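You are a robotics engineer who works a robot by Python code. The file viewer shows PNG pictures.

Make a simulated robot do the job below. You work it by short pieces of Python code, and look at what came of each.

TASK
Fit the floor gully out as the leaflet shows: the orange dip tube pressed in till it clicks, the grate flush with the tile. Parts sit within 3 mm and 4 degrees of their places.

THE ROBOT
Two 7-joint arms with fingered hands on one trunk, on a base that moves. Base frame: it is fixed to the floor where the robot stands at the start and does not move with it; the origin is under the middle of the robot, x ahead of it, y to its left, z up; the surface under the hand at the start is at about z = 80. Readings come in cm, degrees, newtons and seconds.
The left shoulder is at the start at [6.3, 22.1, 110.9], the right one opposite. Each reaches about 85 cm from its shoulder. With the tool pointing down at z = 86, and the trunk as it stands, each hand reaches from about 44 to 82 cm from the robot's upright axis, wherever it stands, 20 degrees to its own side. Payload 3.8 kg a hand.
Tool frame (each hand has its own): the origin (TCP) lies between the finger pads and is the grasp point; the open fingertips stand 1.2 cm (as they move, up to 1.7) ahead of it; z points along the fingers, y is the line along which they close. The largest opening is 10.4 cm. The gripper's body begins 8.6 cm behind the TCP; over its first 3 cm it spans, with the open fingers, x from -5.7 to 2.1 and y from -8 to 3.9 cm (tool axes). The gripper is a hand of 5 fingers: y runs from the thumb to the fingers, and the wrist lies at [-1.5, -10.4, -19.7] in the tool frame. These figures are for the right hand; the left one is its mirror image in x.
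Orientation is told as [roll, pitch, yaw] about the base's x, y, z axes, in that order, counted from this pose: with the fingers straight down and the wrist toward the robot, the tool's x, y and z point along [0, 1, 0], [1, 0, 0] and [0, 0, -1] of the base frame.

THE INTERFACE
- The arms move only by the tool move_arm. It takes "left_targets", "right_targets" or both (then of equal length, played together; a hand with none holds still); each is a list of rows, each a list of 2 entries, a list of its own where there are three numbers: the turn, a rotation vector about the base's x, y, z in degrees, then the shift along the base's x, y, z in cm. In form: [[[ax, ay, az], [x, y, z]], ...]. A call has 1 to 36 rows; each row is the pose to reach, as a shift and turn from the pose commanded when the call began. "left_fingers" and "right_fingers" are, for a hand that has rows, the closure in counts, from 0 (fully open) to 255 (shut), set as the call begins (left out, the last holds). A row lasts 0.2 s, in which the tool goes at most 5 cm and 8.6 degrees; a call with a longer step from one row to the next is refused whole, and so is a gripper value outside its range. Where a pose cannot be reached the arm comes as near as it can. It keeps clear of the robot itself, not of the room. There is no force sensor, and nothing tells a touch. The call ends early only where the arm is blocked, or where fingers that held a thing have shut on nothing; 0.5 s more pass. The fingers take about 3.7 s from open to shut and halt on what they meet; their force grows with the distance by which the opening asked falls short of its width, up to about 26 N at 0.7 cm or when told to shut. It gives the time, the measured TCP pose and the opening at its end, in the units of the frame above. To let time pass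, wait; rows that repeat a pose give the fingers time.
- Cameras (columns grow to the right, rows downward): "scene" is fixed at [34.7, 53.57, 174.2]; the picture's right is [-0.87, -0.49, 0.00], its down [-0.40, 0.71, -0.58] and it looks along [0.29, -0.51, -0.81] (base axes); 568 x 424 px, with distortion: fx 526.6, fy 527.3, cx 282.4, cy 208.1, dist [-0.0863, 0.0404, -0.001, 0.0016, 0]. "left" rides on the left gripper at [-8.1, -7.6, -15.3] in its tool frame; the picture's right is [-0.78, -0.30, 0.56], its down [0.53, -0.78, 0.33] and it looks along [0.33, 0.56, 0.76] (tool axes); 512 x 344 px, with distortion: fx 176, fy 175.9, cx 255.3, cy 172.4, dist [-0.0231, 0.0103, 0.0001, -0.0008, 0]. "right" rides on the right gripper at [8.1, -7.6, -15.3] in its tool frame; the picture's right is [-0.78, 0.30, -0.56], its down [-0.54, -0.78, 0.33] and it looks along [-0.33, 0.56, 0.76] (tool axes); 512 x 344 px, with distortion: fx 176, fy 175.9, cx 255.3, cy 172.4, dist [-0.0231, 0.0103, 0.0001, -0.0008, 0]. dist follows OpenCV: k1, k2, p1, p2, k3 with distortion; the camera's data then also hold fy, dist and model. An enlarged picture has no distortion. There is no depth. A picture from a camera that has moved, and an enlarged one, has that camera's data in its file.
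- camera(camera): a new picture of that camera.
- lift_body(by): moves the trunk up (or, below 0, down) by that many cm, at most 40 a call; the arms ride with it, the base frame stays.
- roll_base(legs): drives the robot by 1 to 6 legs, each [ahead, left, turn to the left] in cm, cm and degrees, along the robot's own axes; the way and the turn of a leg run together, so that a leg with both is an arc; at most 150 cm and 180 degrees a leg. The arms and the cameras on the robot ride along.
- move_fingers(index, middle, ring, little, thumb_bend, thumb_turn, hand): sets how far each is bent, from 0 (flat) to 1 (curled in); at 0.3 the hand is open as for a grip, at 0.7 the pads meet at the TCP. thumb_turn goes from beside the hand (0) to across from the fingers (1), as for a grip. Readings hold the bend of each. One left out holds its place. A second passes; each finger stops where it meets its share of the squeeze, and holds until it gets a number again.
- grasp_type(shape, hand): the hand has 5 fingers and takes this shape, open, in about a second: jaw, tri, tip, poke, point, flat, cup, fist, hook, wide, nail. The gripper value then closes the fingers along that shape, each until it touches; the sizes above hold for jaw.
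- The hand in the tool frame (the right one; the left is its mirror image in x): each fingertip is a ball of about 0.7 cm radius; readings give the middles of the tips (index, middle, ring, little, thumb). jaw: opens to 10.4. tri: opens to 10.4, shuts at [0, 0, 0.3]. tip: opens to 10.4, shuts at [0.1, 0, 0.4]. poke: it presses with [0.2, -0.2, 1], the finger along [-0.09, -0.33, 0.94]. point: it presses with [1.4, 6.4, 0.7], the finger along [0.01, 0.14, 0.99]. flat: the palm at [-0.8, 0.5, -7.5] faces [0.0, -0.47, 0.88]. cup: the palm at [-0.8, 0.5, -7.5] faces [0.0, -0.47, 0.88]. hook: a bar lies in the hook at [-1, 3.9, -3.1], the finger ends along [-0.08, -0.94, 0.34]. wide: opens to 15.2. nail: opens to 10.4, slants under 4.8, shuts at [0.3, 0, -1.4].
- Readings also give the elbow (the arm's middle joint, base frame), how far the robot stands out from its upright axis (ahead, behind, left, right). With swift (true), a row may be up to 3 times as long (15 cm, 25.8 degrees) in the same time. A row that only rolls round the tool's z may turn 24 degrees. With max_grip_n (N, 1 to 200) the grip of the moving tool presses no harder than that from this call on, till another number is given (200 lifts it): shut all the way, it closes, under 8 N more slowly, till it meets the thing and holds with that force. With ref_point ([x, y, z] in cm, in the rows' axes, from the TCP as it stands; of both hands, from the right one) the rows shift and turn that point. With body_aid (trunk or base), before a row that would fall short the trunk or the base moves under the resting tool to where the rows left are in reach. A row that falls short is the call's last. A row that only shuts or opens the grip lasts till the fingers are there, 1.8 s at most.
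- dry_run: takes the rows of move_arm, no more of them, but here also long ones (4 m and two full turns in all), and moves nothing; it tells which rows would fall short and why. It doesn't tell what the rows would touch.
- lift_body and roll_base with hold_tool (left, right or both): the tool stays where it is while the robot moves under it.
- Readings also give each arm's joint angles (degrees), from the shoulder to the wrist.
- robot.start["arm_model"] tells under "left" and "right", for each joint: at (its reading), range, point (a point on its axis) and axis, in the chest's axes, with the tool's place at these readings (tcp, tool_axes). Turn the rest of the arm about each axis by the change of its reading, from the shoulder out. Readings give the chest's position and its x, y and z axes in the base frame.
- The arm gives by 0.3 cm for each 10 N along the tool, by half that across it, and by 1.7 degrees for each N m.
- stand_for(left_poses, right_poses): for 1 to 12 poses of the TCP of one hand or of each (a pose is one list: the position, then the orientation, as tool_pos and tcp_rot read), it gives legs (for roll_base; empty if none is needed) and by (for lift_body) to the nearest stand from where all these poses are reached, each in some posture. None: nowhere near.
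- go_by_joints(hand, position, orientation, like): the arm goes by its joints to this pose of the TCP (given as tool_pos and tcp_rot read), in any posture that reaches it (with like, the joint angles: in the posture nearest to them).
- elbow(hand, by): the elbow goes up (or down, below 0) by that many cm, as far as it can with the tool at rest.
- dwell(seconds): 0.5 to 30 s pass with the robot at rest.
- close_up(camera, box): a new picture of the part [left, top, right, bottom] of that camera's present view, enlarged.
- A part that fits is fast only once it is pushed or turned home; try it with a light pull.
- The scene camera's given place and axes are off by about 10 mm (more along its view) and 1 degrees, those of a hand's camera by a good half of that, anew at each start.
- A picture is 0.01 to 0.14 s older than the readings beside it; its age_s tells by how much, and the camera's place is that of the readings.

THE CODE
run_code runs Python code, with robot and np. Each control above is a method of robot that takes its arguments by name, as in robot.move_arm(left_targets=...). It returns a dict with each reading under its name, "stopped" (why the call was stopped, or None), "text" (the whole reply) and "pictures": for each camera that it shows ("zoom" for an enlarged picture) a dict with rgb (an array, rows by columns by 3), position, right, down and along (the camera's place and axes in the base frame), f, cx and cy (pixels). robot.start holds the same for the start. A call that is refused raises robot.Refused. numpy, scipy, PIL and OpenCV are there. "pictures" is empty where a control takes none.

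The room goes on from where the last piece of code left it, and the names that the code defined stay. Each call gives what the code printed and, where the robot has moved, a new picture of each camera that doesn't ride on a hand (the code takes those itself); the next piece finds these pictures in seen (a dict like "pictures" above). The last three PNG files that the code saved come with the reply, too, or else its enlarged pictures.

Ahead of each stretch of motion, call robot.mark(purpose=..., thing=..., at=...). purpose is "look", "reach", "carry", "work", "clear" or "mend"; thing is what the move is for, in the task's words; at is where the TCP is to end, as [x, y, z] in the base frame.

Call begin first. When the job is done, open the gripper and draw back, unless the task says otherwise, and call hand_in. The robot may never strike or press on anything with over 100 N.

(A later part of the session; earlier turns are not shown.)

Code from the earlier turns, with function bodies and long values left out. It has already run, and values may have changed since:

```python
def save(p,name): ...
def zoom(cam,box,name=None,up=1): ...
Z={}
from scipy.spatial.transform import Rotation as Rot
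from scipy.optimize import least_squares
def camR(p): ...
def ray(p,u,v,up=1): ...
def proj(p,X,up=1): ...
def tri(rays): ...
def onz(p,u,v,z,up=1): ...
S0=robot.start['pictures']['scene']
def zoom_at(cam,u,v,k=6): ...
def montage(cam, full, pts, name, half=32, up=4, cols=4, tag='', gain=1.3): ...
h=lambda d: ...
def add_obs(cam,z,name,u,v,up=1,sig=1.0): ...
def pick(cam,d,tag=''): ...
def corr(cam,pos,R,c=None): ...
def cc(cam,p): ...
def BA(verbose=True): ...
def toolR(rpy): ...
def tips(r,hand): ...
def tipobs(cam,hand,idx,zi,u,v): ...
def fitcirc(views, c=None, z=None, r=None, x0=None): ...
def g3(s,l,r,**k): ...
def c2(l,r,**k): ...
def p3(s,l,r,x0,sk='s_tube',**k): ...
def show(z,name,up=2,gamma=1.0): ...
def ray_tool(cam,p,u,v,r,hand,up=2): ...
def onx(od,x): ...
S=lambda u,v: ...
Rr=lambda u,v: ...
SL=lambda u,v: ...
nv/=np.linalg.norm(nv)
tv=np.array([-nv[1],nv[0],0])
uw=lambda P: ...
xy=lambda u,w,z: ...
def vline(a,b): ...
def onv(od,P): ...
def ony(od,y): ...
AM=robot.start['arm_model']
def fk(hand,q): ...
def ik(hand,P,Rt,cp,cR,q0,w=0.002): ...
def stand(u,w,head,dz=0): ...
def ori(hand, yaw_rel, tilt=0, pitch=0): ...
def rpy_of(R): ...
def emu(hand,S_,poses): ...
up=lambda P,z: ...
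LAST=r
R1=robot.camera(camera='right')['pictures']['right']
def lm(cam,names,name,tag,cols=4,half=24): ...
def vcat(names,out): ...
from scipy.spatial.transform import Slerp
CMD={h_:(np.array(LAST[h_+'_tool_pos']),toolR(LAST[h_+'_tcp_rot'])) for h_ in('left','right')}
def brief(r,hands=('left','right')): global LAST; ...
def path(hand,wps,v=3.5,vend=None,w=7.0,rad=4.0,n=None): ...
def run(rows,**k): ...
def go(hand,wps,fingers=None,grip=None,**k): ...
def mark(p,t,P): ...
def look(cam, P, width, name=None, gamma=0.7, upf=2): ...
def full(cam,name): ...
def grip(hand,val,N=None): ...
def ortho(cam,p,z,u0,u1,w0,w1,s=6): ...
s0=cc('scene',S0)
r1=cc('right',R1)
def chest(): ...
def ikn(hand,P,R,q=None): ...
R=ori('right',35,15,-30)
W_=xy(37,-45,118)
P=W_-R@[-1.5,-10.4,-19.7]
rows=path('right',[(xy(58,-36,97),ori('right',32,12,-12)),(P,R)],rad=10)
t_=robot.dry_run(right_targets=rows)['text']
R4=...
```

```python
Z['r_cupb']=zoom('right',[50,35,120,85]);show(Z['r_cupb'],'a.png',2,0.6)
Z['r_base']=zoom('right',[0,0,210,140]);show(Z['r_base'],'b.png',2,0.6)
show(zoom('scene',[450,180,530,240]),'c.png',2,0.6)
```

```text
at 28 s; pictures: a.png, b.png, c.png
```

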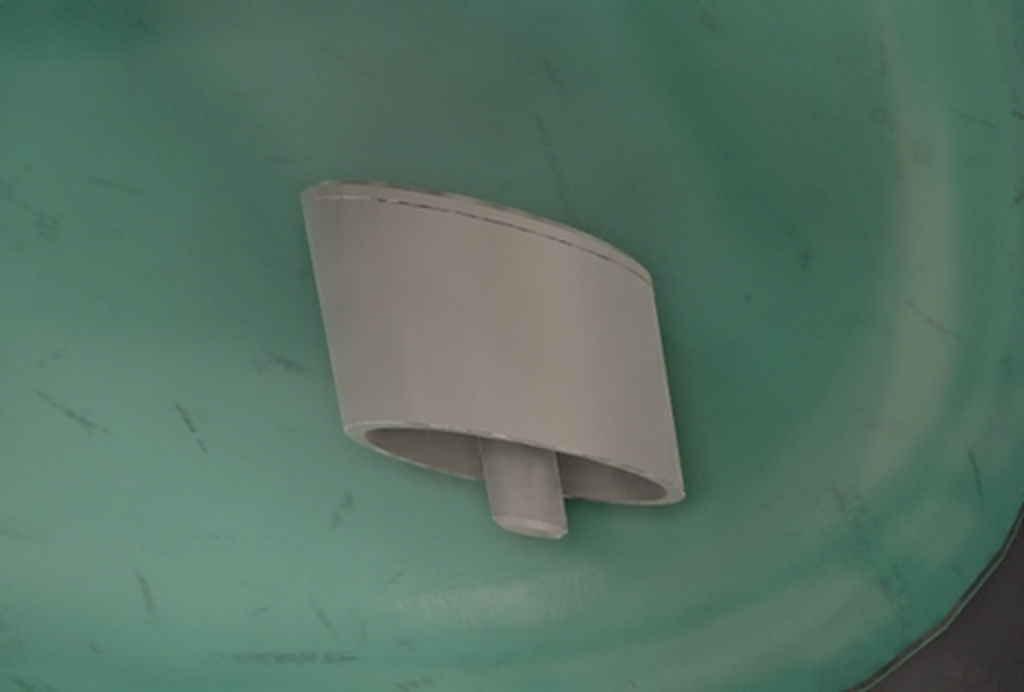

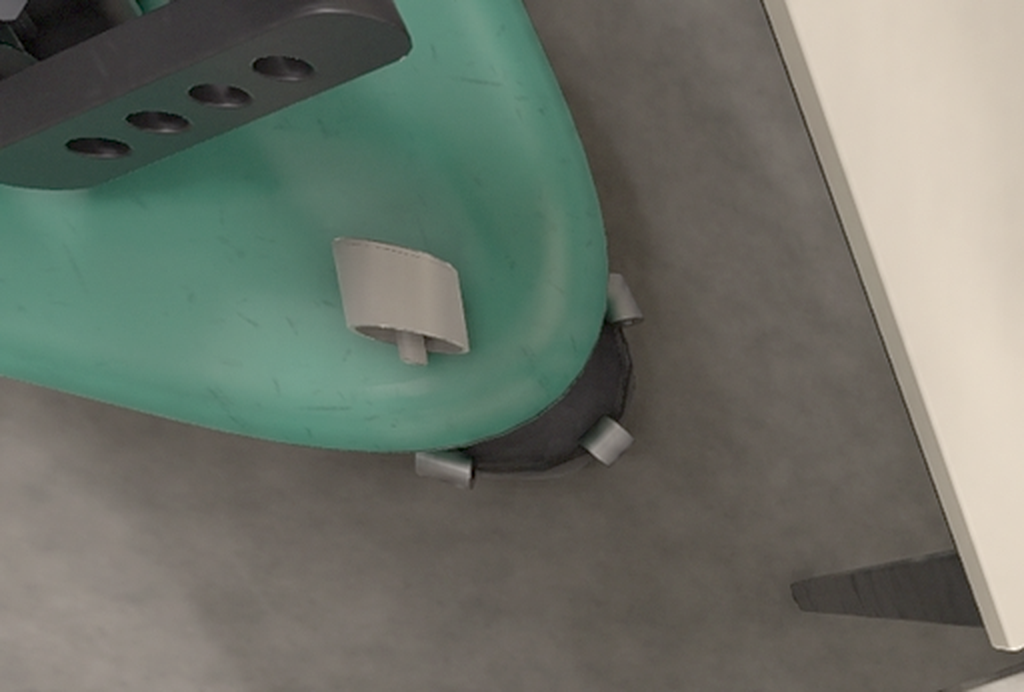

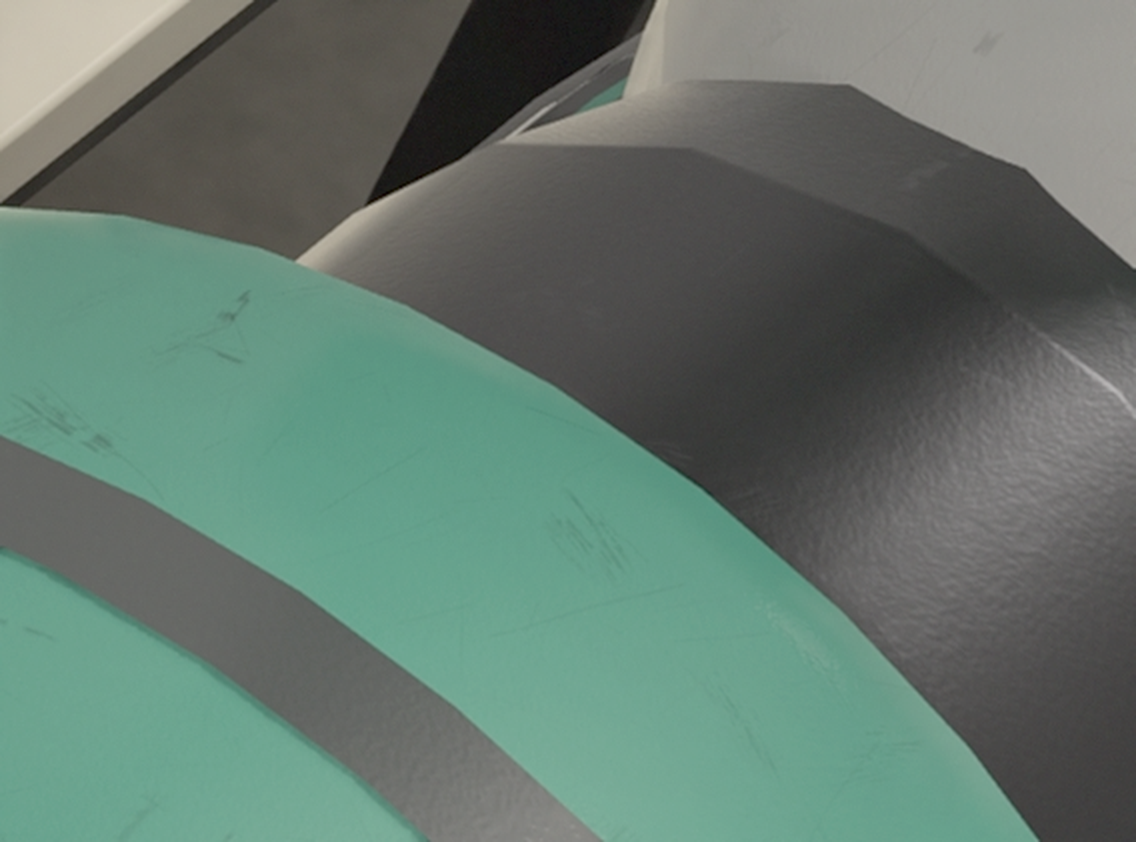

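```python
def axis_of(az,el): az,el=np.radians([az,el]); return np.array([np.cos(el)*np.cos(az),np.cos(el)*np.sin(az),np.sin(el)])
def circ3(c,a,r,n=360):
    e1=np.cross(a,[0.3,0.2,1] if abs(a[2])<.8 else [1,0,0]);e1/=np.linalg.norm(e1);e2=np.cross(a,e1);t=np.linspace(0,2*np.pi,n+1)
    return c+r*(np.outer(np.cos(t),e1)+np.outer(np.sin(t),e2))
def pdist(poly,pts):
    a=poly[:-1];d=poly[1:]-a;out=[]
    for p in np.array(pts,float):
        t=np.clip(((p-a)*d).sum(1)/((d*d).sum(1)+1e-12),0,1);e=p-a-t[:,None]*d;k=np.argmin((e*e).sum(1))
        out.append(np.linalg.norm(e[k])*np.sign(d[k,0]*e[k,1]-d[k,1]*e[k,0]))
    return np.array(out)
def fitrev(obs,c0,a0):
    # obs: (cam,pic,up,h,r,pts); returns origin and axis of a body of revolution
    a0=np.array(a0,float);e1=np.cross(a0,[0.3,0.2,1] if abs(a0[2])<.8 else [1,0,0]);e1/=np.linalg.norm(e1);e2=np.cross(a0,e1)
    qs=[cc(o[0],o[1]) for o in obs]
    def ax(x): a=a0+x[3]*e1+x[4]*e2; return a/np.linalg.norm(a)
    def f(x):
        r=[];a=ax(x)
        for q,(cam,p,up_,h_,rad,pts) in zip(qs,obs):
            s=((x[:3]-q['position'])@q['along'])/q['f']/up_
            if rad==0: r.append((proj(q,x[:3]+a*h_,up_)[0]-pts[0])*s)
            else: r.append(pdist(proj(q,circ3(x[:3]+a*h_,a,rad),up_),pts)*s)
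        return np.concatenate(r)
    s=least_squares(f,[*c0,0,0]);return s.x[:3],ax(s.x),round(float(np.sqrt(np.mean(s.fun**2))),3)
z=Z['r_cupb']
c0=onz(cc('right',z),480,235,30,2)
CB,CA,e=fitrev([('right',z,2,4.65,2.88,[(345,429),(385,420),(686,495),(645,505),(420,467),(600,454),(510,432),(580,499)]),('right',z,2,6.05,0,[(531,530)]),('right',z,2,0.3,2.88,[(302,203),(360,198),(450,211),(550,237),(620,265),(652,286)])],c0,-tv)
print(uw(CB),uw(CA),e,'mid',uw(CB+CA*2.3))
z2=zoom('right',[50,35,120,85]);print(np.abs(z2['rgb'].astype(int)-z['rgb']).max())
print('base uw',uw(np.array([*LAST['robot x, y, heading'][:2],0])),'chest',uw(chest()[0]))
q=cc('right',Z['r_base'])
for p in[(608,260),(570,385),(400,451),(150,415),(0,376),(520,0)]: print(p,uw(onz(q,*p,24,2)))
print('bar end',[uw(onz(q,411,45,zz,2)) for zz in(43,66)], 'leg',uw(onz(q,797,597,0,2)), 'side leg',uw(onz(cc('right',R4),145,320,0,2)),'side edge',uw(onz(cc('right',R4),0,412,75,2)),uw(onz(cc('right',R4),580,218,75,2)))
```

```text
[ 25.29 -13.95  29.22] [-0.32 -0.95  0.02] 0.029 mid [ 24.55 -16.12  29.25]
17
base uw [15.72  3.38  0.  ] chest [ 18.07   3.43 111.46]
(608, 260) [ 37.04 -13.81  24.  ]
(570, 385) [ 30.96 -21.25  24.  ]
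(400, 451) [ 19.3  -23.56  24.  ]
(150, 415) [  8.5  -19.28  24.  ]
(0, 376) [  3.51 -16.25  24.  ]
(520, 0) [38.85  1.26 24.  ]
bar end [array([31.7 , -9.05, 43.  ]), array([ 31.9 , -18.73,  66.  ])] leg [ 41.63 -40.03   0.  ] side leg [ -2.01 -45.54   0.  ] side edge [ 11.9  -43.39  75.  ] [ 64.58 -43.67  75.  ]
at 28 s; pictures: 218_zoom.png
```

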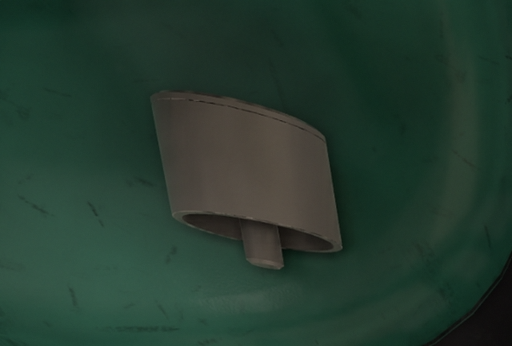

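```python
CM=CB+CA*2.3
def gori(ax,side,phi,pitch):
    # side +1: thumb side toward the cup's open end; phi: lean of the hand toward the open end; pitch about the cup's axis (>0: wrist comes over the top)
    a=np.array([ax[0],ax[1],0]);a/=np.linalg.norm(a);zd=np.array([0,0,-1.]);x=side*a;y=np.cross(zd,x)
    R=np.array([x,y,zd]).T
    R=Rot.from_rotvec(np.cross([0,0,1],a)*np.radians(phi)).as_matrix()@R
    return Rot.from_rotvec(np.cross([0,0,1],y)*np.radians(pitch)).as_matrix()@R
for side in(1,-1):
  for phi in(15,30,45):
    for pitch in(0,25):
        R=gori(CA,side,phi,pitch)
        t_=robot.stand_for(right_poses=[[*map(float,CM),*map(float,rpy_of(R))]])['text'].replace('\n',' ')
        print(side,phi,pitch,'wrist',uw(CM+R@[-1.5,-10.4,-19.7]).round(),'cam',uw(CM+R@[8.1,-7.6,-15.3]).round(),t_)
```

```text
1 15 0 wrist [ 33. -23.  49.] cam [ 28. -30.  42.] legs: [[0.0, 0.0, 15.0]] by: -10.0
1 15 25 wrist [ 25. -20.  51.] cam [ 22. -28.  44.] legs: [[0.0, 7.5, 0.0]] by: -10.0
1 30 0 wrist [ 32. -28.  47.] cam [ 27. -32.  38.] legs: [] by: -10.0
1 30 25 wrist [ 24. -25.  50.] cam [ 23. -31.  41.] legs: [] by: -10.0
1 45 0 wrist [ 30. -32.  44.] cam [ 26. -34.  34.] legs: [] by: -10.0
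1 45 25 wrist [ 23. -29.  47.] cam [ 24. -33.  37.] legs: [] by: -10.0
-1 15 0 wrist [ 13. -19.  48.] cam [ 19. -10.  46.] legs: [[-7.5, 0.0, 0.0]] by: -10.0
-1 15 25 wrist [ 21. -22.  51.] cam [ 26. -13.  48.] legs: [] by: -10.0
-1 30 0 wrist [ 11. -23.  46.] cam [ 17. -14.  47.] legs: [[-7.5, 0.0, 0.0]] by: -10.0
-1 30 25 wrist [ 19. -26.  48.] cam [ 25. -17.  48.] legs: [] by: -10.0
-1 45 0 wrist [ 10. -27.  42.] cam [ 16. -18.  46.] legs: [[-15.0, -7.5, 0.0]] by: -10.0
-1 45 25 wrist [ 16. -29.  45.] cam [ 23. -21.  47.] legs: [[-7.5, -7.5, 0.0]] by: -10.0
at 28 s; pictures: scene
```

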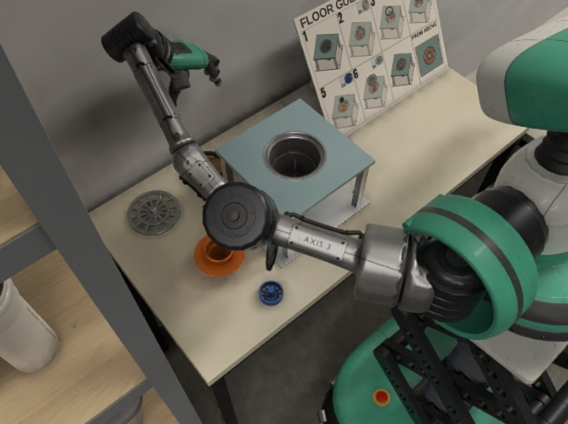

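```python
def rodr(a,th):
    K=np.array([[0,-a[2],a[1]],[a[2],0,-a[0]],[-a[1],a[0],0]]); return np.eye(3)+np.sin(th)[:,None,None]*K+(1-np.cos(th))[:,None,None]*(K@K)
UW=np.array([nv,tv,[0,0,1]])
def fkv(hand,Q,cp=None,cR=None):
    if cp is None: cp,cR=chest()
    m=AM[hand];Q=np.atleast_2d(Q);n=len(Q);R=np.tile(cR,(n,1,1));t=np.tile(cp,(n,1));pts=[]
    for i in range(7):
        p=np.array(m['point'][i]);a=np.array(m['axis'][i]);a=a/np.linalg.norm(a)
        pts.append(R@p+t);Ri=rodr(a,np.radians(Q[:,i]-m['at'][i]))
        t=t+np.einsum('nij,nj->ni',R,p-Ri@p);R=R@Ri
    return R@np.array(m['tcp'])+t,R@np.array(m['tool_axes']).T,np.stack(pts,1)
HS=np.array([[0,5,0,1.5],[0,-5,0,1.5],[-1.5,3,-6,4],[-1.5,-1,-10,4.5],[-1.5,-5.5,-14.5,4.5],[8.6,-8.4,-16.4,2.7],[4,-9,-18,2.5]])
def spheres(hand,Q,cp=None,cR=None):
    P,R,p=fkv(hand,Q,cp,cR);S,E,W=p[:,1],p[:,3],p[:,5]
    c=[S+(E-S)*.4,S+(E-S)*.7,E,E+(W-E)*.3,E+(W-E)*.55,E+(W-E)*.8,W];r=[6,5,7.8,5,4,4,6.5]
    for s in HS: c.append(P+R@(s[:3]*[1 if hand=='right' else -1,1,1]));r.append(s[3])
    return np.stack(c,1)@UW.T,np.array(r)
BOX={'table':([41,-41.6,72],[87,56,80]),'leg':([41,-42,0],[46,-37,75]),'side':([-6,-120,66],[65,-43.4,75]),'sideleg':([-5,-49,0],[1,-43.4,70]),'leaf':([67,-44,80],[87,2,107]),'stand':([50,7,80],[72,30,95.5]),'wall':([88,-200,0],[100,200,200]),'shelf':([41,60,0],[92,150,200])}
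SELF={'lift':([0,-9.5,20],[32,16,82]),'torso':([5,-10,80],[30,17,105])}
def bdist(c,b):
    lo,hi=np.array(b[0]),np.array(b[1]);d=np.maximum(lo-c,c-hi);return np.linalg.norm(np.maximum(d,0),axis=-1)+np.minimum(d.max(-1),0)
def clear(hand,Q,cp=None,cR=None,boxes=None):
    c,r=spheres(hand,Q,cp,cR);return {k:bdist(c,b)-r for k,b in (boxes or {**BOX,**SELF}).items()}
cp,cR=chest();rng=np.random.default_rng(0);rg=np.array(AM['right']['range'])
SOL={}
for side,phi,pitch in[(1,35,25),(1,35,10),(-1,32,28),(-1,38,35)]:
    R=gori(CA,side,phi,pitch);print(side,phi,pitch,robot.stand_for(right_poses=[[*map(float,CM),*map(float,rpy_of(R))]])['text'].replace('\n',' '))
    sols=[]
    for q5,q6,q7 in[(a,b,c) for a in(-90,90) for b in(-40,40) for c in(-90,90)]:
        q,e,pts=ik('right',CM,R,cp-[0,0,9],cR,np.array([-20,15,0,50,q5,q6,q7.]))
        if e<.05 and all(np.abs(q-s).max()>25 for s in sols):
            sols.append(q);print('   ',q.round(),'elbow',uw(pts[3]).round(),{k:round(v.min(),1) for k,v in clear('right',q,cp-[0,0,9],cR).items() if v.min()<10})
    SOL[side,phi,pitch]=sols
```

```text
Traceback (most recent call last):
  File "code39", line 31
    q,e,pts=ik('right',CM,R,cp-[0,0,9],cR,np.array([-20,15,0,50,q5,q6,q7.]))
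                                                                         ^
SyntaxError: invalid syntax
at 28 s; pictures: none, as the robot has not moved
```

```python
def rodr(a,th):
    K=np.array([[0,-a[2],a[1]],[a[2],0,-a[0]],[-a[1],a[0],0]]); return np.eye(3)+np.sin(th)[:,None,None]*K+(1-np.cos(th))[:,None,None]*(K@K)
UW=np.array([nv,tv,[0,0,1]])
def fkv(hand,Q,cp=None,cR=None):
    if cp is None: cp,cR=chest()
    m=AM[hand];Q=np.atleast_2d(Q);n=len(Q);R=np.tile(cR,(n,1,1));t=np.tile(cp,(n,1));pts=[]
    for i in range(7):
        p=np.array(m['point'][i]);a=np.array(m['axis'][i]);a=a/np.linalg.norm(a)
        pts.append(R@p+t);Ri=rodr(a,np.radians(Q[:,i]-m['at'][i]))
        t=t+np.einsum('nij,nj->ni',R,p-Ri@p);R=R@Ri
    return R@np.array(m['tcp'])+t,R@np.array(m['tool_axes']).T,np.stack(pts,1)
HS=np.array([[0,5,0,1.5],[0,-5,0,1.5],[-1.5,3,-6,4],[-1.5,-1,-10,4.5],[-1.5,-5.5,-14.5,4.5],[8.6,-8.4,-16.4,2.7],[4,-9,-18,2.5]])
def spheres(hand,Q,cp=None,cR=None):
    P,R,p=fkv(hand,Q,cp,cR);S,E,W=p[:,1],p[:,3],p[:,5]
    c=[S+(E-S)*.4,S+(E-S)*.7,E,E+(W-E)*.3,E+(W-E)*.55,E+(W-E)*.8,W];r=[6,5,7.8,5,4,4,6.5]
    for s in HS: c.append(P+R@(s[:3]*[1 if hand=='right' else -1,1,1]));r.append(s[3])
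    return np.stack(c,1)@UW.T,np.array(r)
BOX={'table':([41,-41.6,72],[87,56,80]),'leg':([41,-42,0],[46,-37,75]),'side':([-6,-120,66],[65,-43.4,75]),'sideleg':([-5,-49,0],[1,-43.4,70]),'leaf':([67,-44,80],[87,2,107]),'stand':([50,7,80],[72,30,95.5]),'wall':([88,-200,0],[100,200,200]),'shelf':([41,60,0],[92,150,200])}
SELF={'lift':([0,-9.5,20],[32,16,82]),'torso':([5,-10,80],[30,17,105])}
def bdist(c,b):
    lo,hi=np.array(b[0]),np.array(b[1]);d=np.maximum(lo-c,c-hi);return np.linalg.norm(np.maximum(d,0),axis=-1)+np.minimum(d.max(-1),0)
def clear(hand,Q,cp=None,cR=None,boxes=None):
    c,r=spheres(hand,Q,cp,cR);return {k:bdist(c,b)-r for k,b in (boxes or {**BOX,**SELF}).items()}
cp,cR=chest();rng=np.random.default_rng(0);rg=np.array(AM['right']['range'])
SOL={}
for side,phi,pitch in[(1,35,25),(1,35,10),(-1,32,28),(-1,38,35)]:
    R=gori(CA,side,phi,pitch);print(side,phi,pitch,robot.stand_for(right_poses=[[*map(float,CM),*map(float,rpy_of(R))]])['text'].replace('\n',' '))
    sols=[]
    for q5,q6,q7 in[(a,b,c) for a in(-90,90) for b in(-40,40) for c in(-90,90)]:
        q,e,pts=ik('right',CM,R,cp-[0,0,9],cR,np.array([-20.,15,0,50,q5,q6,q7]))
        if e<.05 and all(np.abs(q-s).max()>25 for s in sols):
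            sols.append(q);print('   ',q.round(),'elbow',uw(pts[3]).round(),{k:round(float(v.min()),1) for k,v in clear('right',q,cp-[0,0,9],cR).items() if v.min()<10})
    SOL[side,phi,pitch]=sols
```

```text
1 35 25 legs: [] by: -10.0
    [-14.  40. -46.  74. -96.  27. -18.] elbow [ 14. -36.  79.] {'side': 1.0, 'sideleg': 9.7, 'lift': 3.1, 'torso': 9.5}
    [ -27.   14.   -3.   74. -124.   52.  -32.] elbow [  7. -25.  77.] {'lift': 3.1, 'torso': 5.3}
    [  28.   45. -115.   74.   33.    7. -107.] elbow [ 27. -37.  80.] {'table': 5.8, 'leg': 6.6, 'side': -0.1, 'lift': 3.1}
    [-27.  14.  -3.  74.  56. -52. 148.] elbow [  7. -25.  77.] {'lift': 3.1, 'torso': 5.3}
    [-21.  32. -30.  74.  74. -36. 159.] elbow [ 11. -33.  79.] {'side': 3.4, 'sideleg': 8.8, 'lift': 3.1, 'torso': 8.4}
1 35 10 legs: [] by: -10.0
    [ -9.  35. -40.  67. -95.  49. -17.] elbow [ 15. -34.  78.] {'leg': 9.1, 'side': 1.9, 'lift': 3.4, 'torso': 8.8}
    [ -18.   20.  -11.   67. -118.   63.  -22.] elbow [ 11. -28.  76.] {'leg': 9.1, 'side': 7.6, 'lift': 3.4, 'torso': 6.4}
    [-18.  20. -11.  67.  62. -63. 158.] elbow [ 11. -28.  76.] {'leg': 9.1, 'side': 7.6, 'lift': 3.4, 'torso': 6.4}
-1 32 28 legs: [] by: -10.0
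    [ -18.   38.  -45.   70. -135.   -5. -133.] elbow [ 12. -35.  79.] {'side': 1.7, 'sideleg': 9.0, 'lift': 3.7, 'torso': 9.2}
    [-24.  31. -30.  70. -58.   6. 138.] elbow [  9. -32.  79.] {'side': 4.0, 'sideleg': 8.7, 'lift': 3.7, 'torso': 8.2}
    [ -30.    6.    7.   70. -105.   29.  149.] elbow [  5. -22.  78.] {'lift': 3.7, 'torso': 3.9}
    [-29.   4.   9.  70.  73. -31. -32.] elbow [  5. -21.  78.] {'lift': 3.6, 'torso': 3.4}
    [-18.  38. -45.  70.  42.   5.  50.] elbow [ 12. -35.  79.] {'side': 1.8, 'sideleg': 8.9, 'lift': 3.7, 'torso': 9.1}
    [-24.  31. -30.  70. 122.  -6. -42.] elbow [  9. -32.  79.] {'side': 4.0, 'sideleg': 8.7, 'lift': 3.7, 'torso': 8.2}
-1 38 35 legs: [[-15.0, 0.0, 0.0]] by: -10.0
    [  -4.   43.  -68.   65. -139.  -12. -107.] elbow [ 17. -37.  79.] {'side': 0.0, 'lift': 3.8, 'torso': 9.9}
    [-22.  29. -26.  65. -66.  17. 150.] elbow [ 10. -32.  78.] {'side': 4.4, 'sideleg': 9.1, 'lift': 3.8, 'torso': 7.9}
    [ -26.   10.    4.   65. -100.   34.  155.] elbow [  7. -24.  77.] {'lift': 3.8, 'torso': 4.8}
    [-26.  10.   4.  65.  80. -34. -25.] elbow [  7. -24.  77.] {'lift': 3.8, 'torso': 4.8}
    [-22.  29. -26.  65. 114. -17. -30.] elbow [ 10. -32.  78.] {'side': 4.4, 'sideleg': 9.1, 'lift': 3.8, 'torso': 7.9}
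    [ -4.  43. -68.  65.  41.  12.  73.] elbow [ 17. -37.  79.] {'side': 0.0, 'lift': 3.8, 'torso': 9.9}
at 28 s; pictures: scene
```

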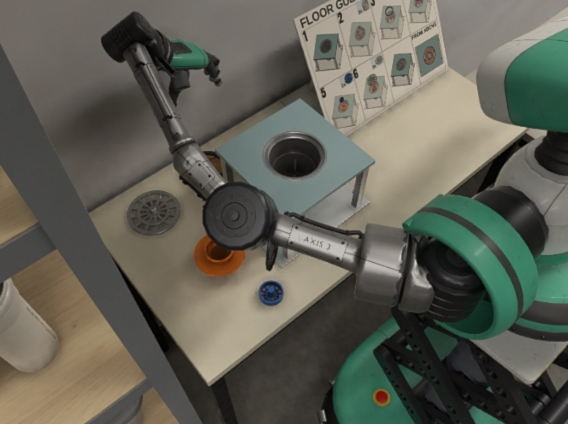

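```python
RGc=gori(CA,1,33,10)
print(robot.stand_for(right_poses=[[*map(float,CM),*map(float,rpy_of(RGc))]])['text'])
Ppre=CM+np.array([0,0,13])+CA*3
def plan(hand,qa,qb,K,tries=12,cp=None,cR=None,mr=6.0,ms=4.0):
    rg=np.array(AM[hand]['range']);lo=np.tile(rg[:,0]+8,K);hi=np.tile(rg[:,1]-8,K);s=np.linspace(0,1,13)[:,None]
    def traj(x):
        V=np.vstack([qa,x.reshape(K,7),qb]);return V,np.vstack([V[i]+(V[i+1]-V[i])*s for i in range(K+1)])
    def f(x):
        V,Q=traj(x);c=clear(hand,Q,cp,cR);P=fkv(hand,Q,cp,cR)[0].reshape(K+1,13,3)
        dev=np.linalg.norm(P-(P[:,:1]+(P[:,-1:]-P[:,:1])*s[None]),axis=2);sink=np.minimum(P[:,0,2],P[:,-1,2])[:,None]-P[:,:,2]
        return np.concatenate([(np.diff(V,axis=0)*[1,1,1,1,.5,.7,.4]).ravel()*0.02,np.maximum(dev-14,0).ravel(),np.maximum(sink-3,0).ravel()]+[np.maximum((ms if k in SELF else mr)-v,0).ravel() for k,v in c.items()])
    out=[]
    for t in range(tries):
        x0=np.concatenate([qa+(qb-qa)*(i+1)/(K+1) for i in range(K)])+rng.normal(0,35 if t else 0,7*K)
        r=least_squares(f,np.clip(x0,lo+1,hi-1),bounds=(lo,hi),max_nfev=40);out.append((r.cost,r.x))
    c,x=min(out,key=lambda a:a[0]);V,Q=traj(x)
    print('cost',round(c,1),{k:round(float(v.min()),1) for k,v in clear(hand,Q,cp,cR).items() if v.min()<10})
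    P,R,p=fkv(hand,V,cp,cR)
    for i in range(len(V)): print('  ',V[i].round(),'tcp',uw(P[i]).round(),'wrist',uw(p[i,5]).round(),'elbow',uw(p[i,3]).round())
    return V
qa=np.array(LAST['right_joint angles']);PL={}
for n,q0 in[('a',[-30,20,-10,80,-115,55,-22.]),('b',[-30,20,-10,80,65,-55,158.])]:
    qb=ikn('right',Ppre,RGc,np.array(q0))
    for K in(1,2): PL[n,K]=plan('right',qa,qb,K,6)
```

```text
legs: []
by: -10.0
[ -26.   26.   -9.   81. -116.   65.  -15.] 0.0 elbow [  8. -31.  88.] wrist [ 27. -30.  61.]
cost 52.6 {'table': 3.5, 'leg': 7.6, 'side': 4.2, 'lift': 0.9, 'torso': 3.4}
   [ 88. 134. -69. 131.  96. -78. -37.] tcp [ 39. -49.  96.] wrist [ 37. -45. 118.] elbow [  4. -41. 116.]
   [-53. 112. -55. 136. 156. -52. 105.] tcp [  2. -14.  87.] wrist [ 13. -34.  88.] elbow [ 30. -47. 113.]
   [ -26.   26.   -9.   81. -116.   65.  -15.] tcp [ 24. -19.  42.] wrist [ 27. -30.  61.] elbow [  8. -31.  88.]
cost 6.4 {'table': 5.9, 'leg': 6.8, 'side': 5.9, 'leaf': 6.1, 'lift': 4.0, 'torso': 4.0}
   [ 88. 134. -69. 131.  96. -78. -37.] tcp [ 39. -49.  96.] wrist [ 37. -45. 118.] elbow [  4. -41. 116.]
   [ 39. 137. -70. 136.  41.  53. -61.] tcp [ 53. -30.  99.] wrist [ 36. -43. 104.] elbow [ 13. -40. 129.]
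   [-23.  94. -61. 129. -60.  97. -38.] tcp [  1. -22.  89.] wrist [ 20. -31.  81.] elbow [ 23. -48. 110.]
   [ -26.   26.   -9.   81. -116.   65.  -15.] tcp [ 24. -19.  42.] wrist [ 27. -30.  61.] elbow [  8. -31.  88.]
[-26.  26.  -9.  81.  64. -65. 165.] 0.0 elbow [  8. -31.  88.] wrist [ 27. -30.  61.]
cost 182.6 {'table': 2.6, 'leg': 2.8, 'side': 0.9, 'leaf': 9.5, 'lift': 1.2, 'torso': 1.0}
   [ 88. 134. -69. 131.  96. -78. -37.] tcp [ 39. -49.  96.] wrist [ 37. -45. 118.] elbow [  4. -41. 116.]
   [ -58.    3.   45.  136.  119. -107.   52.] tcp [ 26. -17.  90.] wrist [ 23. -39.  90.] elbow [ -4. -22.  98.]
   [-26.  26.  -9.  81.  64. -65. 165.] tcp [ 24. -19.  42.] wrist [ 27. -30.  61.] elbow [  8. -31.  88.]
cost 10.6 {'table': 5.7, 'leg': 7.7, 'side': 5.9, 'lift': 3.9, 'torso': 3.9}
   [ 88. 134. -69. 131.  96. -78. -37.] tcp [ 39. -49.  96.] wrist [ 37. -45. 118.] elbow [  4. -41. 116.]
   [ -48.   47.   45.  135.  129. -107.  -29.] tcp [ 27. -22.  91.] wrist [ 40. -38.  99.] elbow [  7. -41.  99.]
   [ -58.   14.   22.  131.   41. -106.   53.] tcp [ 12. -22.  67.] wrist [ 25. -32.  83.] elbow [ -3. -27.  98.]
   [-26.  26.  -9.  81.  64. -65. 165.] tcp [ 24. -19.  42.] wrist [ 27. -30.  61.] elbow [  8. -31.  88.]
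at 28 s; pictures: scene
```

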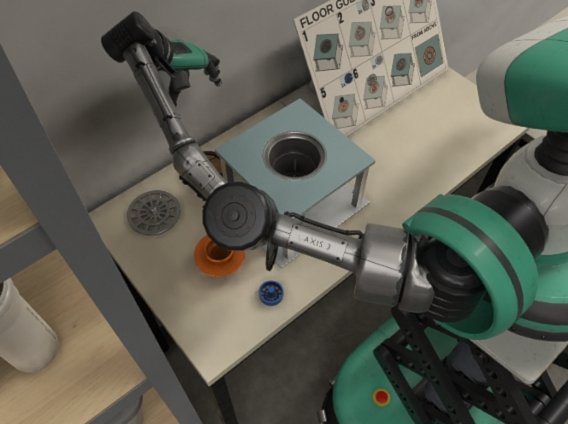

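```python
for phi in(20,25,30,35):
    print(phi,[ (pitch,robot.stand_for(right_poses=[[*map(float,CM),*map(float,rpy_of(gori(CA,-1,phi,pitch)))]])['legs']) for pitch in(5,10,15,20)])
for side,phi,pitch in[(-1,30,15),(1,33,10)]:
  Rg=gori(CA,side,phi,pitch)
  Ru=Rot.from_rotvec(np.cross(CA,[0,0,1])/np.linalg.norm(np.cross(CA,[0,0,1]))*np.pi/2).as_matrix()@Rg
  for yaw in(-150,-120,-90,-60,-30,0,30):
    R=Rot.from_euler('z',yaw,degrees=True).as_matrix()@Ru
    print(side,yaw,end=' ');ikn('right',xy(58,-8,82.5),R,np.array([40,50,-40,120,70,-60,100 if side<0 else -60.]))
```

```text
20 [(5, [[-7.5, 0.0, 0.0]]), (10, [[-7.5, 0.0, 0.0]]), (15, []), (20, [])]
25 [(5, [[-7.5, 0.0, 0.0]]), (10, [[-7.5, 0.0, 0.0]]), (15, [[-7.5, 0.0, 0.0]]), (20, [])]
30 [(5, [[-7.5, 0.0, 0.0]]), (10, [[-7.5, 0.0, 0.0]]), (15, [[-7.5, 0.0, 0.0]]), (20, [[-7.5, 0.0, 0.0]])]
35 [(5, [[-7.5, 0.0, 0.0]]), (10, [[-7.5, 0.0, 0.0]]), (15, [[-7.5, 0.0, 0.0]]), (20, [[-7.5, 0.0, 0.0]])]
-1 -150 [ 101.   50. -119.   87.  160.  -80.  172.] 0.0 elbow [ 42. -40. 109.] wrist [ 67. -25.  94.]
-1 -120 [  80.   34.  -85.   65.  133. -115.  171.] 0.0 elbow [ 46. -33. 102.] wrist [ 75. -18.  94.]
-1 -90 [ 108.    6. -147.   54.  158. -115.  128.] 1.06 elbow [ 51. -20. 112.] wrist [76. -9. 94.]
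-1 -60 [ 110.   -4. -147.   58.  140. -115.  111.] 2.15 elbow [ 51. -15. 113.] wrist [73.  1. 95.]
-1 -30 [ 110.  -12. -144.   62.  119. -115.   96.] 0.0 elbow [ 50. -11. 113.] wrist [68.  9. 94.]
-1 0 [ 110.   -6. -131.   83.   90. -115.   94.] 0.0 elbow [ 51. -14. 114.] wrist [58. 11. 94.]
-1 30 [ 109.    2. -126.  106.   63. -115.   87.] 0.0 elbow [ 51. -17. 113.] wrist [49.  9. 94.]
1 -150 [ 18.  63. -28. 114. 112. -40.   4.] 0.0 elbow [ 26. -44.  96.] wrist [ 55. -28.  92.]
1 -120 [ 38.  45. -34.  91. 114. -78. -13.] 0.0 elbow [ 34. -38.  92.] wrist [ 65. -27.  92.]
1 -90 [  55.   28.  -41.   67.  109. -107.  -28.] 0.0 elbow [ 42. -31.  93.] wrist [ 74. -21.  92.]
1 -60 [  83.   17.  -92.   45.  133. -115.  -57.] 0.01 elbow [ 49. -24. 102.] wrist [ 78. -11.  92.]
1 -30 [ 102.   -5. -147.   44.  161. -115.  -91.] 1.06 elbow [ 51. -15. 109.] wrist [76. -1. 92.]
1 0 [ 106.  -13. -147.   53.  144. -115. -106.] 0.5 elbow [ 50. -11. 111.] wrist [71.  7. 92.]
1 30 [ 107.   -9. -133.   73.  115. -115. -110.] 0.0 elbow [ 50. -12. 112.] wrist [61. 12. 92.]
at 28 s; pictures: scene
```

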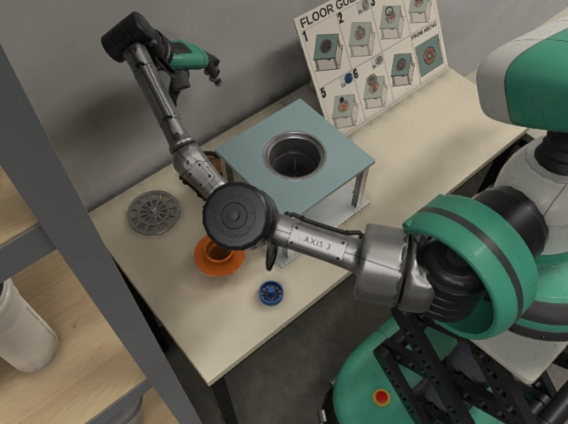

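```python
from scipy.interpolate import CubicSpline
RGc=gori(CA,1,33,14)
print(robot.stand_for(right_poses=[[*map(float,CM),*map(float,rpy_of(RGc))]])['text'])
def plan2(hand,qa,qb,inits,K=5,mr=7.0,ms=5.0,cp=None,cR=None):
    rg=np.array(AM[hand]['range']);lo=np.tile(rg[:,0]+[10,10,10,10,10,15,6],K);hi=np.tile(rg[:,1]-[10,10,10,9,10,15,6],K)
    s=np.linspace(0,1,49);kn=np.linspace(0,1,K+2)
    def traj(x): return CubicSpline(kn,np.vstack([qa,x.reshape(K,7),qb]),bc_type='natural')(s)
    def f(x):
        Q=traj(x);c=clear(hand,Q,cp,cR);P,R,_=fkv(hand,Q,cp,cR)
        return np.concatenate([(np.diff(Q,axis=0)*[1,1,1,1,.6,.7,.5]).ravel()*0.07,np.diff(P,axis=0).ravel()*.2,np.diff(R,axis=0).ravel()*3]+[np.maximum((ms if k in SELF else mr)-v,0).ravel()*.7 for k,v in c.items()])
    out=[]
    for V in inits:
        x0=np.array([np.interp(kn[1:-1],np.linspace(0,1,len(V)),np.array(V)[:,j]) for j in range(7)]).T.ravel()
        r=least_squares(f,np.clip(x0,lo+1,hi-1),bounds=(lo,hi),max_nfev=60);out.append((r.cost,r.x))
    print([round(c,1) for c,_ in out])
    c,x=min(out,key=lambda a:a[0]);Q=traj(x)
    print({k:round(float(v.min()),1) for k,v in clear(hand,Q,cp,cR).items() if v.min()<10})
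    P,R,p=fkv(hand,Q,cp,cR)
    for i in range(0,49,6): print('  ',Q[i].round(),'tcp',uw(P[i]).round(),'wrist',uw(p[i,5]).round(),'elbow',uw(p[i,3]).round(),'cam',uw(P[i]+R[i]@[8.6,-8.4,-16.4]).round())
    return Q,P,R
qb=ikn('right',Ppre,RGc,np.array([-30,15,-0,80,60,-55,150.]))
Q,PP,RR=plan2('right',qa,qb,[PL['b',2],[qa,qb],[qa,[0,80,0,130,100,-80,60],[-45,25,10,125,70,-80,140],qb],[qa,[-30,110,-40,130,100,-60,60],[-35,50,-20,125,70,-80,140],qb]])
def rows_from(hand,PP,RR,Pend,Rend,v=3.5,w=7.0):
    p0,R0_=CMD[hand];s=np.linspace(0,1,len(PP))[:,None]
    PP=PP+(p0-PP[0])*(1-s)+(Pend-PP[-1])*s;Rr=Rot.from_matrix(RR)
    Rr=Rot.from_rotvec((Rot.from_matrix(R0_)*Rr[0].inv()).as_rotvec()*(1-s)+(Rot.from_matrix(Rend)*Rr[len(PP)-1].inv()).as_rotvec()*s)*Rr
    L=np.maximum(np.linalg.norm(np.diff(PP,axis=0),axis=1)/v,np.degrees((Rr[1:]*Rr[:-1].inv()).magnitude())/w);c=np.concatenate([[0],np.cumsum(L)])
    n=int(np.ceil(c[-1]+2.5));k=np.arange(n)+.5;sp=np.minimum(1,np.minimum(k/2.0,(n-k)/3.0));X=np.minimum(np.cumsum(sp)/sp.sum()*c[-1],c[-1])
    return [(np.array([np.interp(x,c,PP[:,j]) for j in range(3)]),Slerp(c,Rr)(x).as_matrix()) for x in X]
def rel(hand,poses): return [[Rot.from_matrix(R@CMD[hand][1].T).as_rotvec(degrees=True).round(3).tolist(),(P-CMD[hand][0]).round(3).tolist()] for P,R in poses]
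DOWN=rows_from('right',PP,RR,Ppre,RGc,w=7.8);print(len(DOWN))
print(robot.dry_run(right_targets=rel('right',DOWN if len(DOWN)<=36 else DOWN[::-2][::-1]))['text'])
```

```text
legs: []
by: -10.0
[-30.  19.  -2.  83.  57. -66. 160.] 0.0 elbow [  6. -28.  88.] wrist [ 26. -30.  62.]
[np.float64(17.0), np.float64(9.5), np.float64(16.7), np.float64(9.5)]
{'table': 6.9, 'leg': 8.4, 'side': 6.9, 'lift': 4.9, 'torso': 6.5}
   [ 88. 134. -69. 131.  96. -78. -37.] tcp [ 39. -49.  96.] wrist [ 37. -45. 118.] elbow [  4. -41. 116.] cam [ 32. -38. 112.]
   [ 65. 134. -68. 135. 103. -82. -14.] tcp [ 31. -43.  91.] wrist [ 39. -43. 112.] elbow [  8. -42. 122.] cam [ 35. -33. 108.]
   [ 43. 127. -68. 135. 112. -78.   5.] tcp [ 25. -36.  86.] wrist [ 39. -41. 102.] elbow [ 15. -44. 124.] cam [ 37. -30. 101.]
   [ 20. 116. -70. 136. 109. -65.  30.] tcp [ 18. -29.  80.] wrist [ 35. -37.  92.] elbow [ 21. -46. 121.] cam [ 35. -27.  90.]
   [ -1. 105. -67. 135.  90. -51.  66.] tcp [ 12. -25.  73.] wrist [ 28. -33.  86.] elbow [ 24. -48. 115.] cam [ 31. -24.  81.]
   [-17.  86. -53. 124.  79. -55. 104.] tcp [ 13. -21.  64.] wrist [ 27. -30.  79.] elbow [ 21. -48. 106.] cam [ 32. -26.  70.]
   [-27.  64. -35. 110.  70. -65. 132.] tcp [ 16. -19.  55.] wrist [ 27. -29.  72.] elbow [ 15. -44.  98.] cam [ 32. -29.  62.]
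   [-31.  41. -18.  97.  62. -69. 149.] tcp [ 20. -18.  48.] wrist [ 28. -29.  67.] elbow [  9. -37.  92.] cam [ 30. -34.  57.]
   [-30.  19.  -2.  83.  57. -66. 160.] tcp [ 24. -19.  42.] wrist [ 26. -30.  62.] elbow [  6. -28.  88.] cam [ 24. -36.  53.]
35
right hand would fall short: row 29 (row 29: the arm would meet the robot's body; short by 1.4 cm and 271.0 degrees; another posture of the arm reaches the last pose; with body_aid the robot looks for a place from which the rows are in reach)
right fingertips at the last pose, as now bent (base frame): [[12.4, -23.9, 41.1], [13.1, -27.2, 46.7], [13.6, -26.4, 48.2], [13.9, -25.9, 49.4], [17.6, -28.4, 42.9]]
at 28 s; pictures: scene
```

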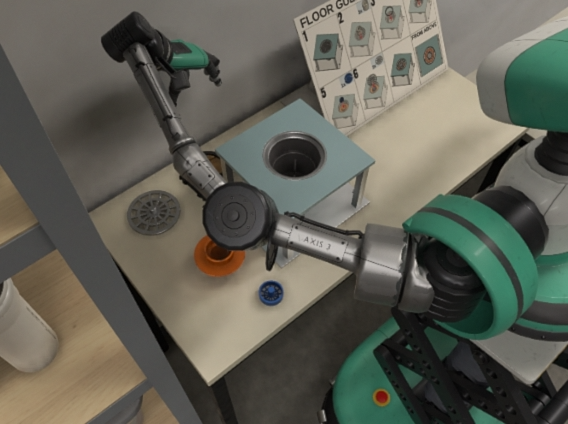

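```python
print([ (i+1,uw(DOWN[i][0]).round().tolist()) for i in range(20,35)])
n=len(DOWN)
for du,dw in[(0,-2),(2,-2),(3,-1),(0,-3),(3,-3)]:
    b=np.interp(np.arange(n),[0,17,25,30,n-1],[0,0,1,1,.5])
    D2=[(P+k*xy(du,dw,0),R) for k,(P,R) in zip(b,DOWN)]
    print(du,dw,robot.dry_run(right_targets=rel('right',D2))['text'].split('right fingertips')[0])
```

```text
[(21, [13.0, -20.0, 62.0]), (22, [14.0, -20.0, 60.0]), (23, [15.0, -19.0, 58.0]), (24, [15.0, -19.0, 56.0]), (25, [16.0, -19.0, 54.0]), (26, [17.0, -18.0, 53.0]), (27, [18.0, -18.0, 51.0]), (28, [19.0, -18.0, 49.0]), (29, [21.0, -18.0, 48.0]), (30, [22.0, -19.0, 47.0]), (31, [23.0, -19.0, 45.0]), (32, [23.0, -19.0, 44.0]), (33, [24.0, -19.0, 43.0]), (34, [24.0, -19.0, 42.0]), (35, [24.0, -19.0, 42.0])]
0 -2 right hand would fall short: row 29 (row 29: the arm would meet the robot's body; short by 1.3 cm and 254.0 degrees; another posture of the arm reaches the last pose; with body_aid the robot looks for a place from which the rows are in reach)

2 -2 right hand would fall short: row 29 (row 29: the arm would meet the robot's body; short by 1.3 cm and 254.0 degrees; another posture of the arm reaches the last pose; with body_aid the robot looks for a place from which the rows are in reach)

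3 -1 right hand would fall short: row 29 (row 29: the arm would meet the robot's body; short by 1.3 cm and 259.0 degrees; another posture of the arm reaches the last pose; with body_aid the robot looks for a place from which the rows are in reach)

0 -3 right hand would fall short: row 29 (row 29: the arm would meet the robot's body; short by 1.3 cm and 243.0 degrees; another posture of the arm reaches the last pose; with body_aid the robot looks for a place from which the rows are in reach)

3 -3 right hand would fall short: row 29 (row 29: the arm would meet the robot's body; short by 1.3 cm and 243.0 degrees; another posture of the arm reaches the last pose; with body_aid the robot looks for a place from which the rows are in reach)
at 28 s; pictures: scene
```

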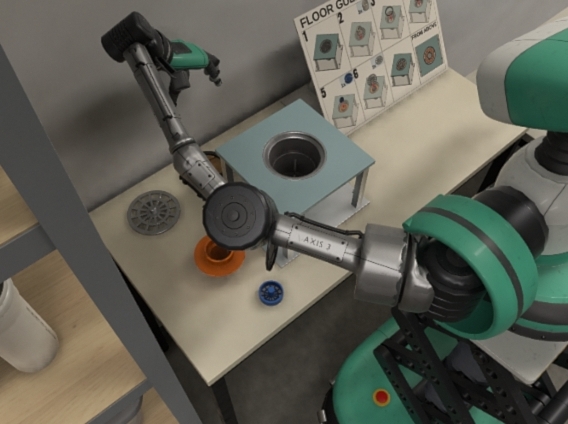

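```python
def rel(hand,poses):
    rows=[];prev=np.zeros(3)
    for P,R in poses:
        v=Rot.from_matrix(R@CMD[hand][1].T).as_rotvec(degrees=True);a=np.linalg.norm(v)
        if a>1:
            v2=v*(a-360)/a
            if np.linalg.norm(v2-prev)<np.linalg.norm(v-prev): v=v2
        prev=v;rows.append([v.round(3).tolist(),(P-CMD[hand][0]).round(3).tolist()])
    return rows
print([round(np.linalg.norm(r_[0])) for r_ in rel('right',DOWN)])
print(robot.dry_run(right_targets=rel('right',DOWN))['text'])
for dz in(0,3,5,8):
    print(dz,robot.dry_run(right_targets=rel('right',DOWN+[(CM+[0,0,dz],RGc)]))['text'].split('right fingertips')[0])
```

```text
[2, 8, 15, 23, 30, 38, 45, 53, 60, 68, 75, 81, 85, 90, 94, 99, 105, 111, 117, 123, 129, 135, 142, 149, 156, 163, 170, 177, 185, 192, 200, 207, 214, 218, 219]
every row is in reach
right fingertips at the last pose, as now bent (base frame): [[12.4, -23.9, 41.1], [13.1, -27.2, 46.7], [13.6, -26.4, 48.2], [13.9, -25.9, 49.4], [17.6, -28.4, 42.9]]
0 right hand would fall short: row 36 (row 36: the arm is stretched; short by 0.7 cm and 0.0 degrees; the last pose is in reach with the trunk moved by -5.0 cm; with body_aid the robot looks for a place from which the rows are in reach)

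3 every row is in reach

5 every row is in reach

8 right hand would fall short: row 36 (row 36: the arm would meet the robot's body; short by 0.9 cm and 0.0 degrees; the last pose is in reach with the trunk moved by 5.0 cm; with body_aid the robot looks for a place from which the rows are in reach)
at 28 s; pictures: scene
```

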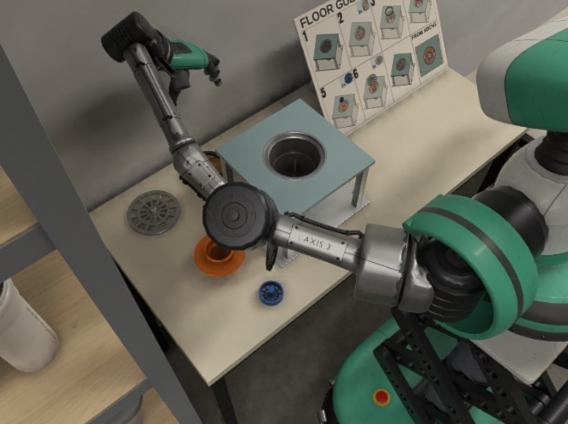

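```python
mark('mend','grey trap cup',CM)
r=robot.grasp_type(shape='tri',hand='right');brief(r,['right'])
rows=rel('right',DOWN);t_=robot.dry_run(right_targets=rows)['text'];print(t_)
if t_.startswith('every'):
    run({'right':rows},right_fingers=45)
    R5=full('right','a.png');Z['r_cupb2']=look('right',CM,12,'b.png',0.6)
```

```text
t 28.5 stopped None
right pos [17.96, -59.91, 96.03] err [-0.05 -0.06 -0.08] rot [-17.5, 28.9, 5.1] cmd [-17.19  28.88   4.9 ] open 9.51 tri bend [0.32, 0.35, 0.95, 0.96, 0.34, 0.98]
   tips [[0.79, 5.57, 0.34], [-0.89, 5.29, 0.46], [-2.62, -0.74, -5.44], [-3.66, -0.96, -6.1], [0.0, -5.98, 0.18]] q [87.8, 134.3, -69.2, 131.4, 96.2, -77.8, -36.7] elbow uw [  4.43 -41.34 115.96]
every row is in reach
right fingertips at the last pose, as now bent (base frame): [[10.5, -23.2, 40.1], [11.2, -21.9, 41.1], [13.6, -26.4, 48.2], [13.9, -25.9, 49.4], [19.2, -29.9, 43.5]]
t 36.3 stopped None
right pos [14.79, -26.12, 42.34] err [-0.16  0.19  0.04] rot [-33.3, 13.8, 139.7] cmd [-33.    14.   139.59] open 8.35 tri bend [0.38, 0.37, 0.95, 0.96, 0.38, 0.98]
   tips [[0.86, 5.0, 0.3], [-0.92, 4.97, 0.45], [-2.56, -0.73, -5.6], [-3.6, -0.89, -6.24], [0.01, -5.08, 0.26]] q [22.3, 56.4, -99.7, 82.4, 125.7, -18.4, 157.9] elbow uw [ 25.23 -41.06  92.46]
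{"right joints allow a turn about the tool's z of": [40.0, -10.0]}
at 36 s; pictures: scene, a.png, b.png
```

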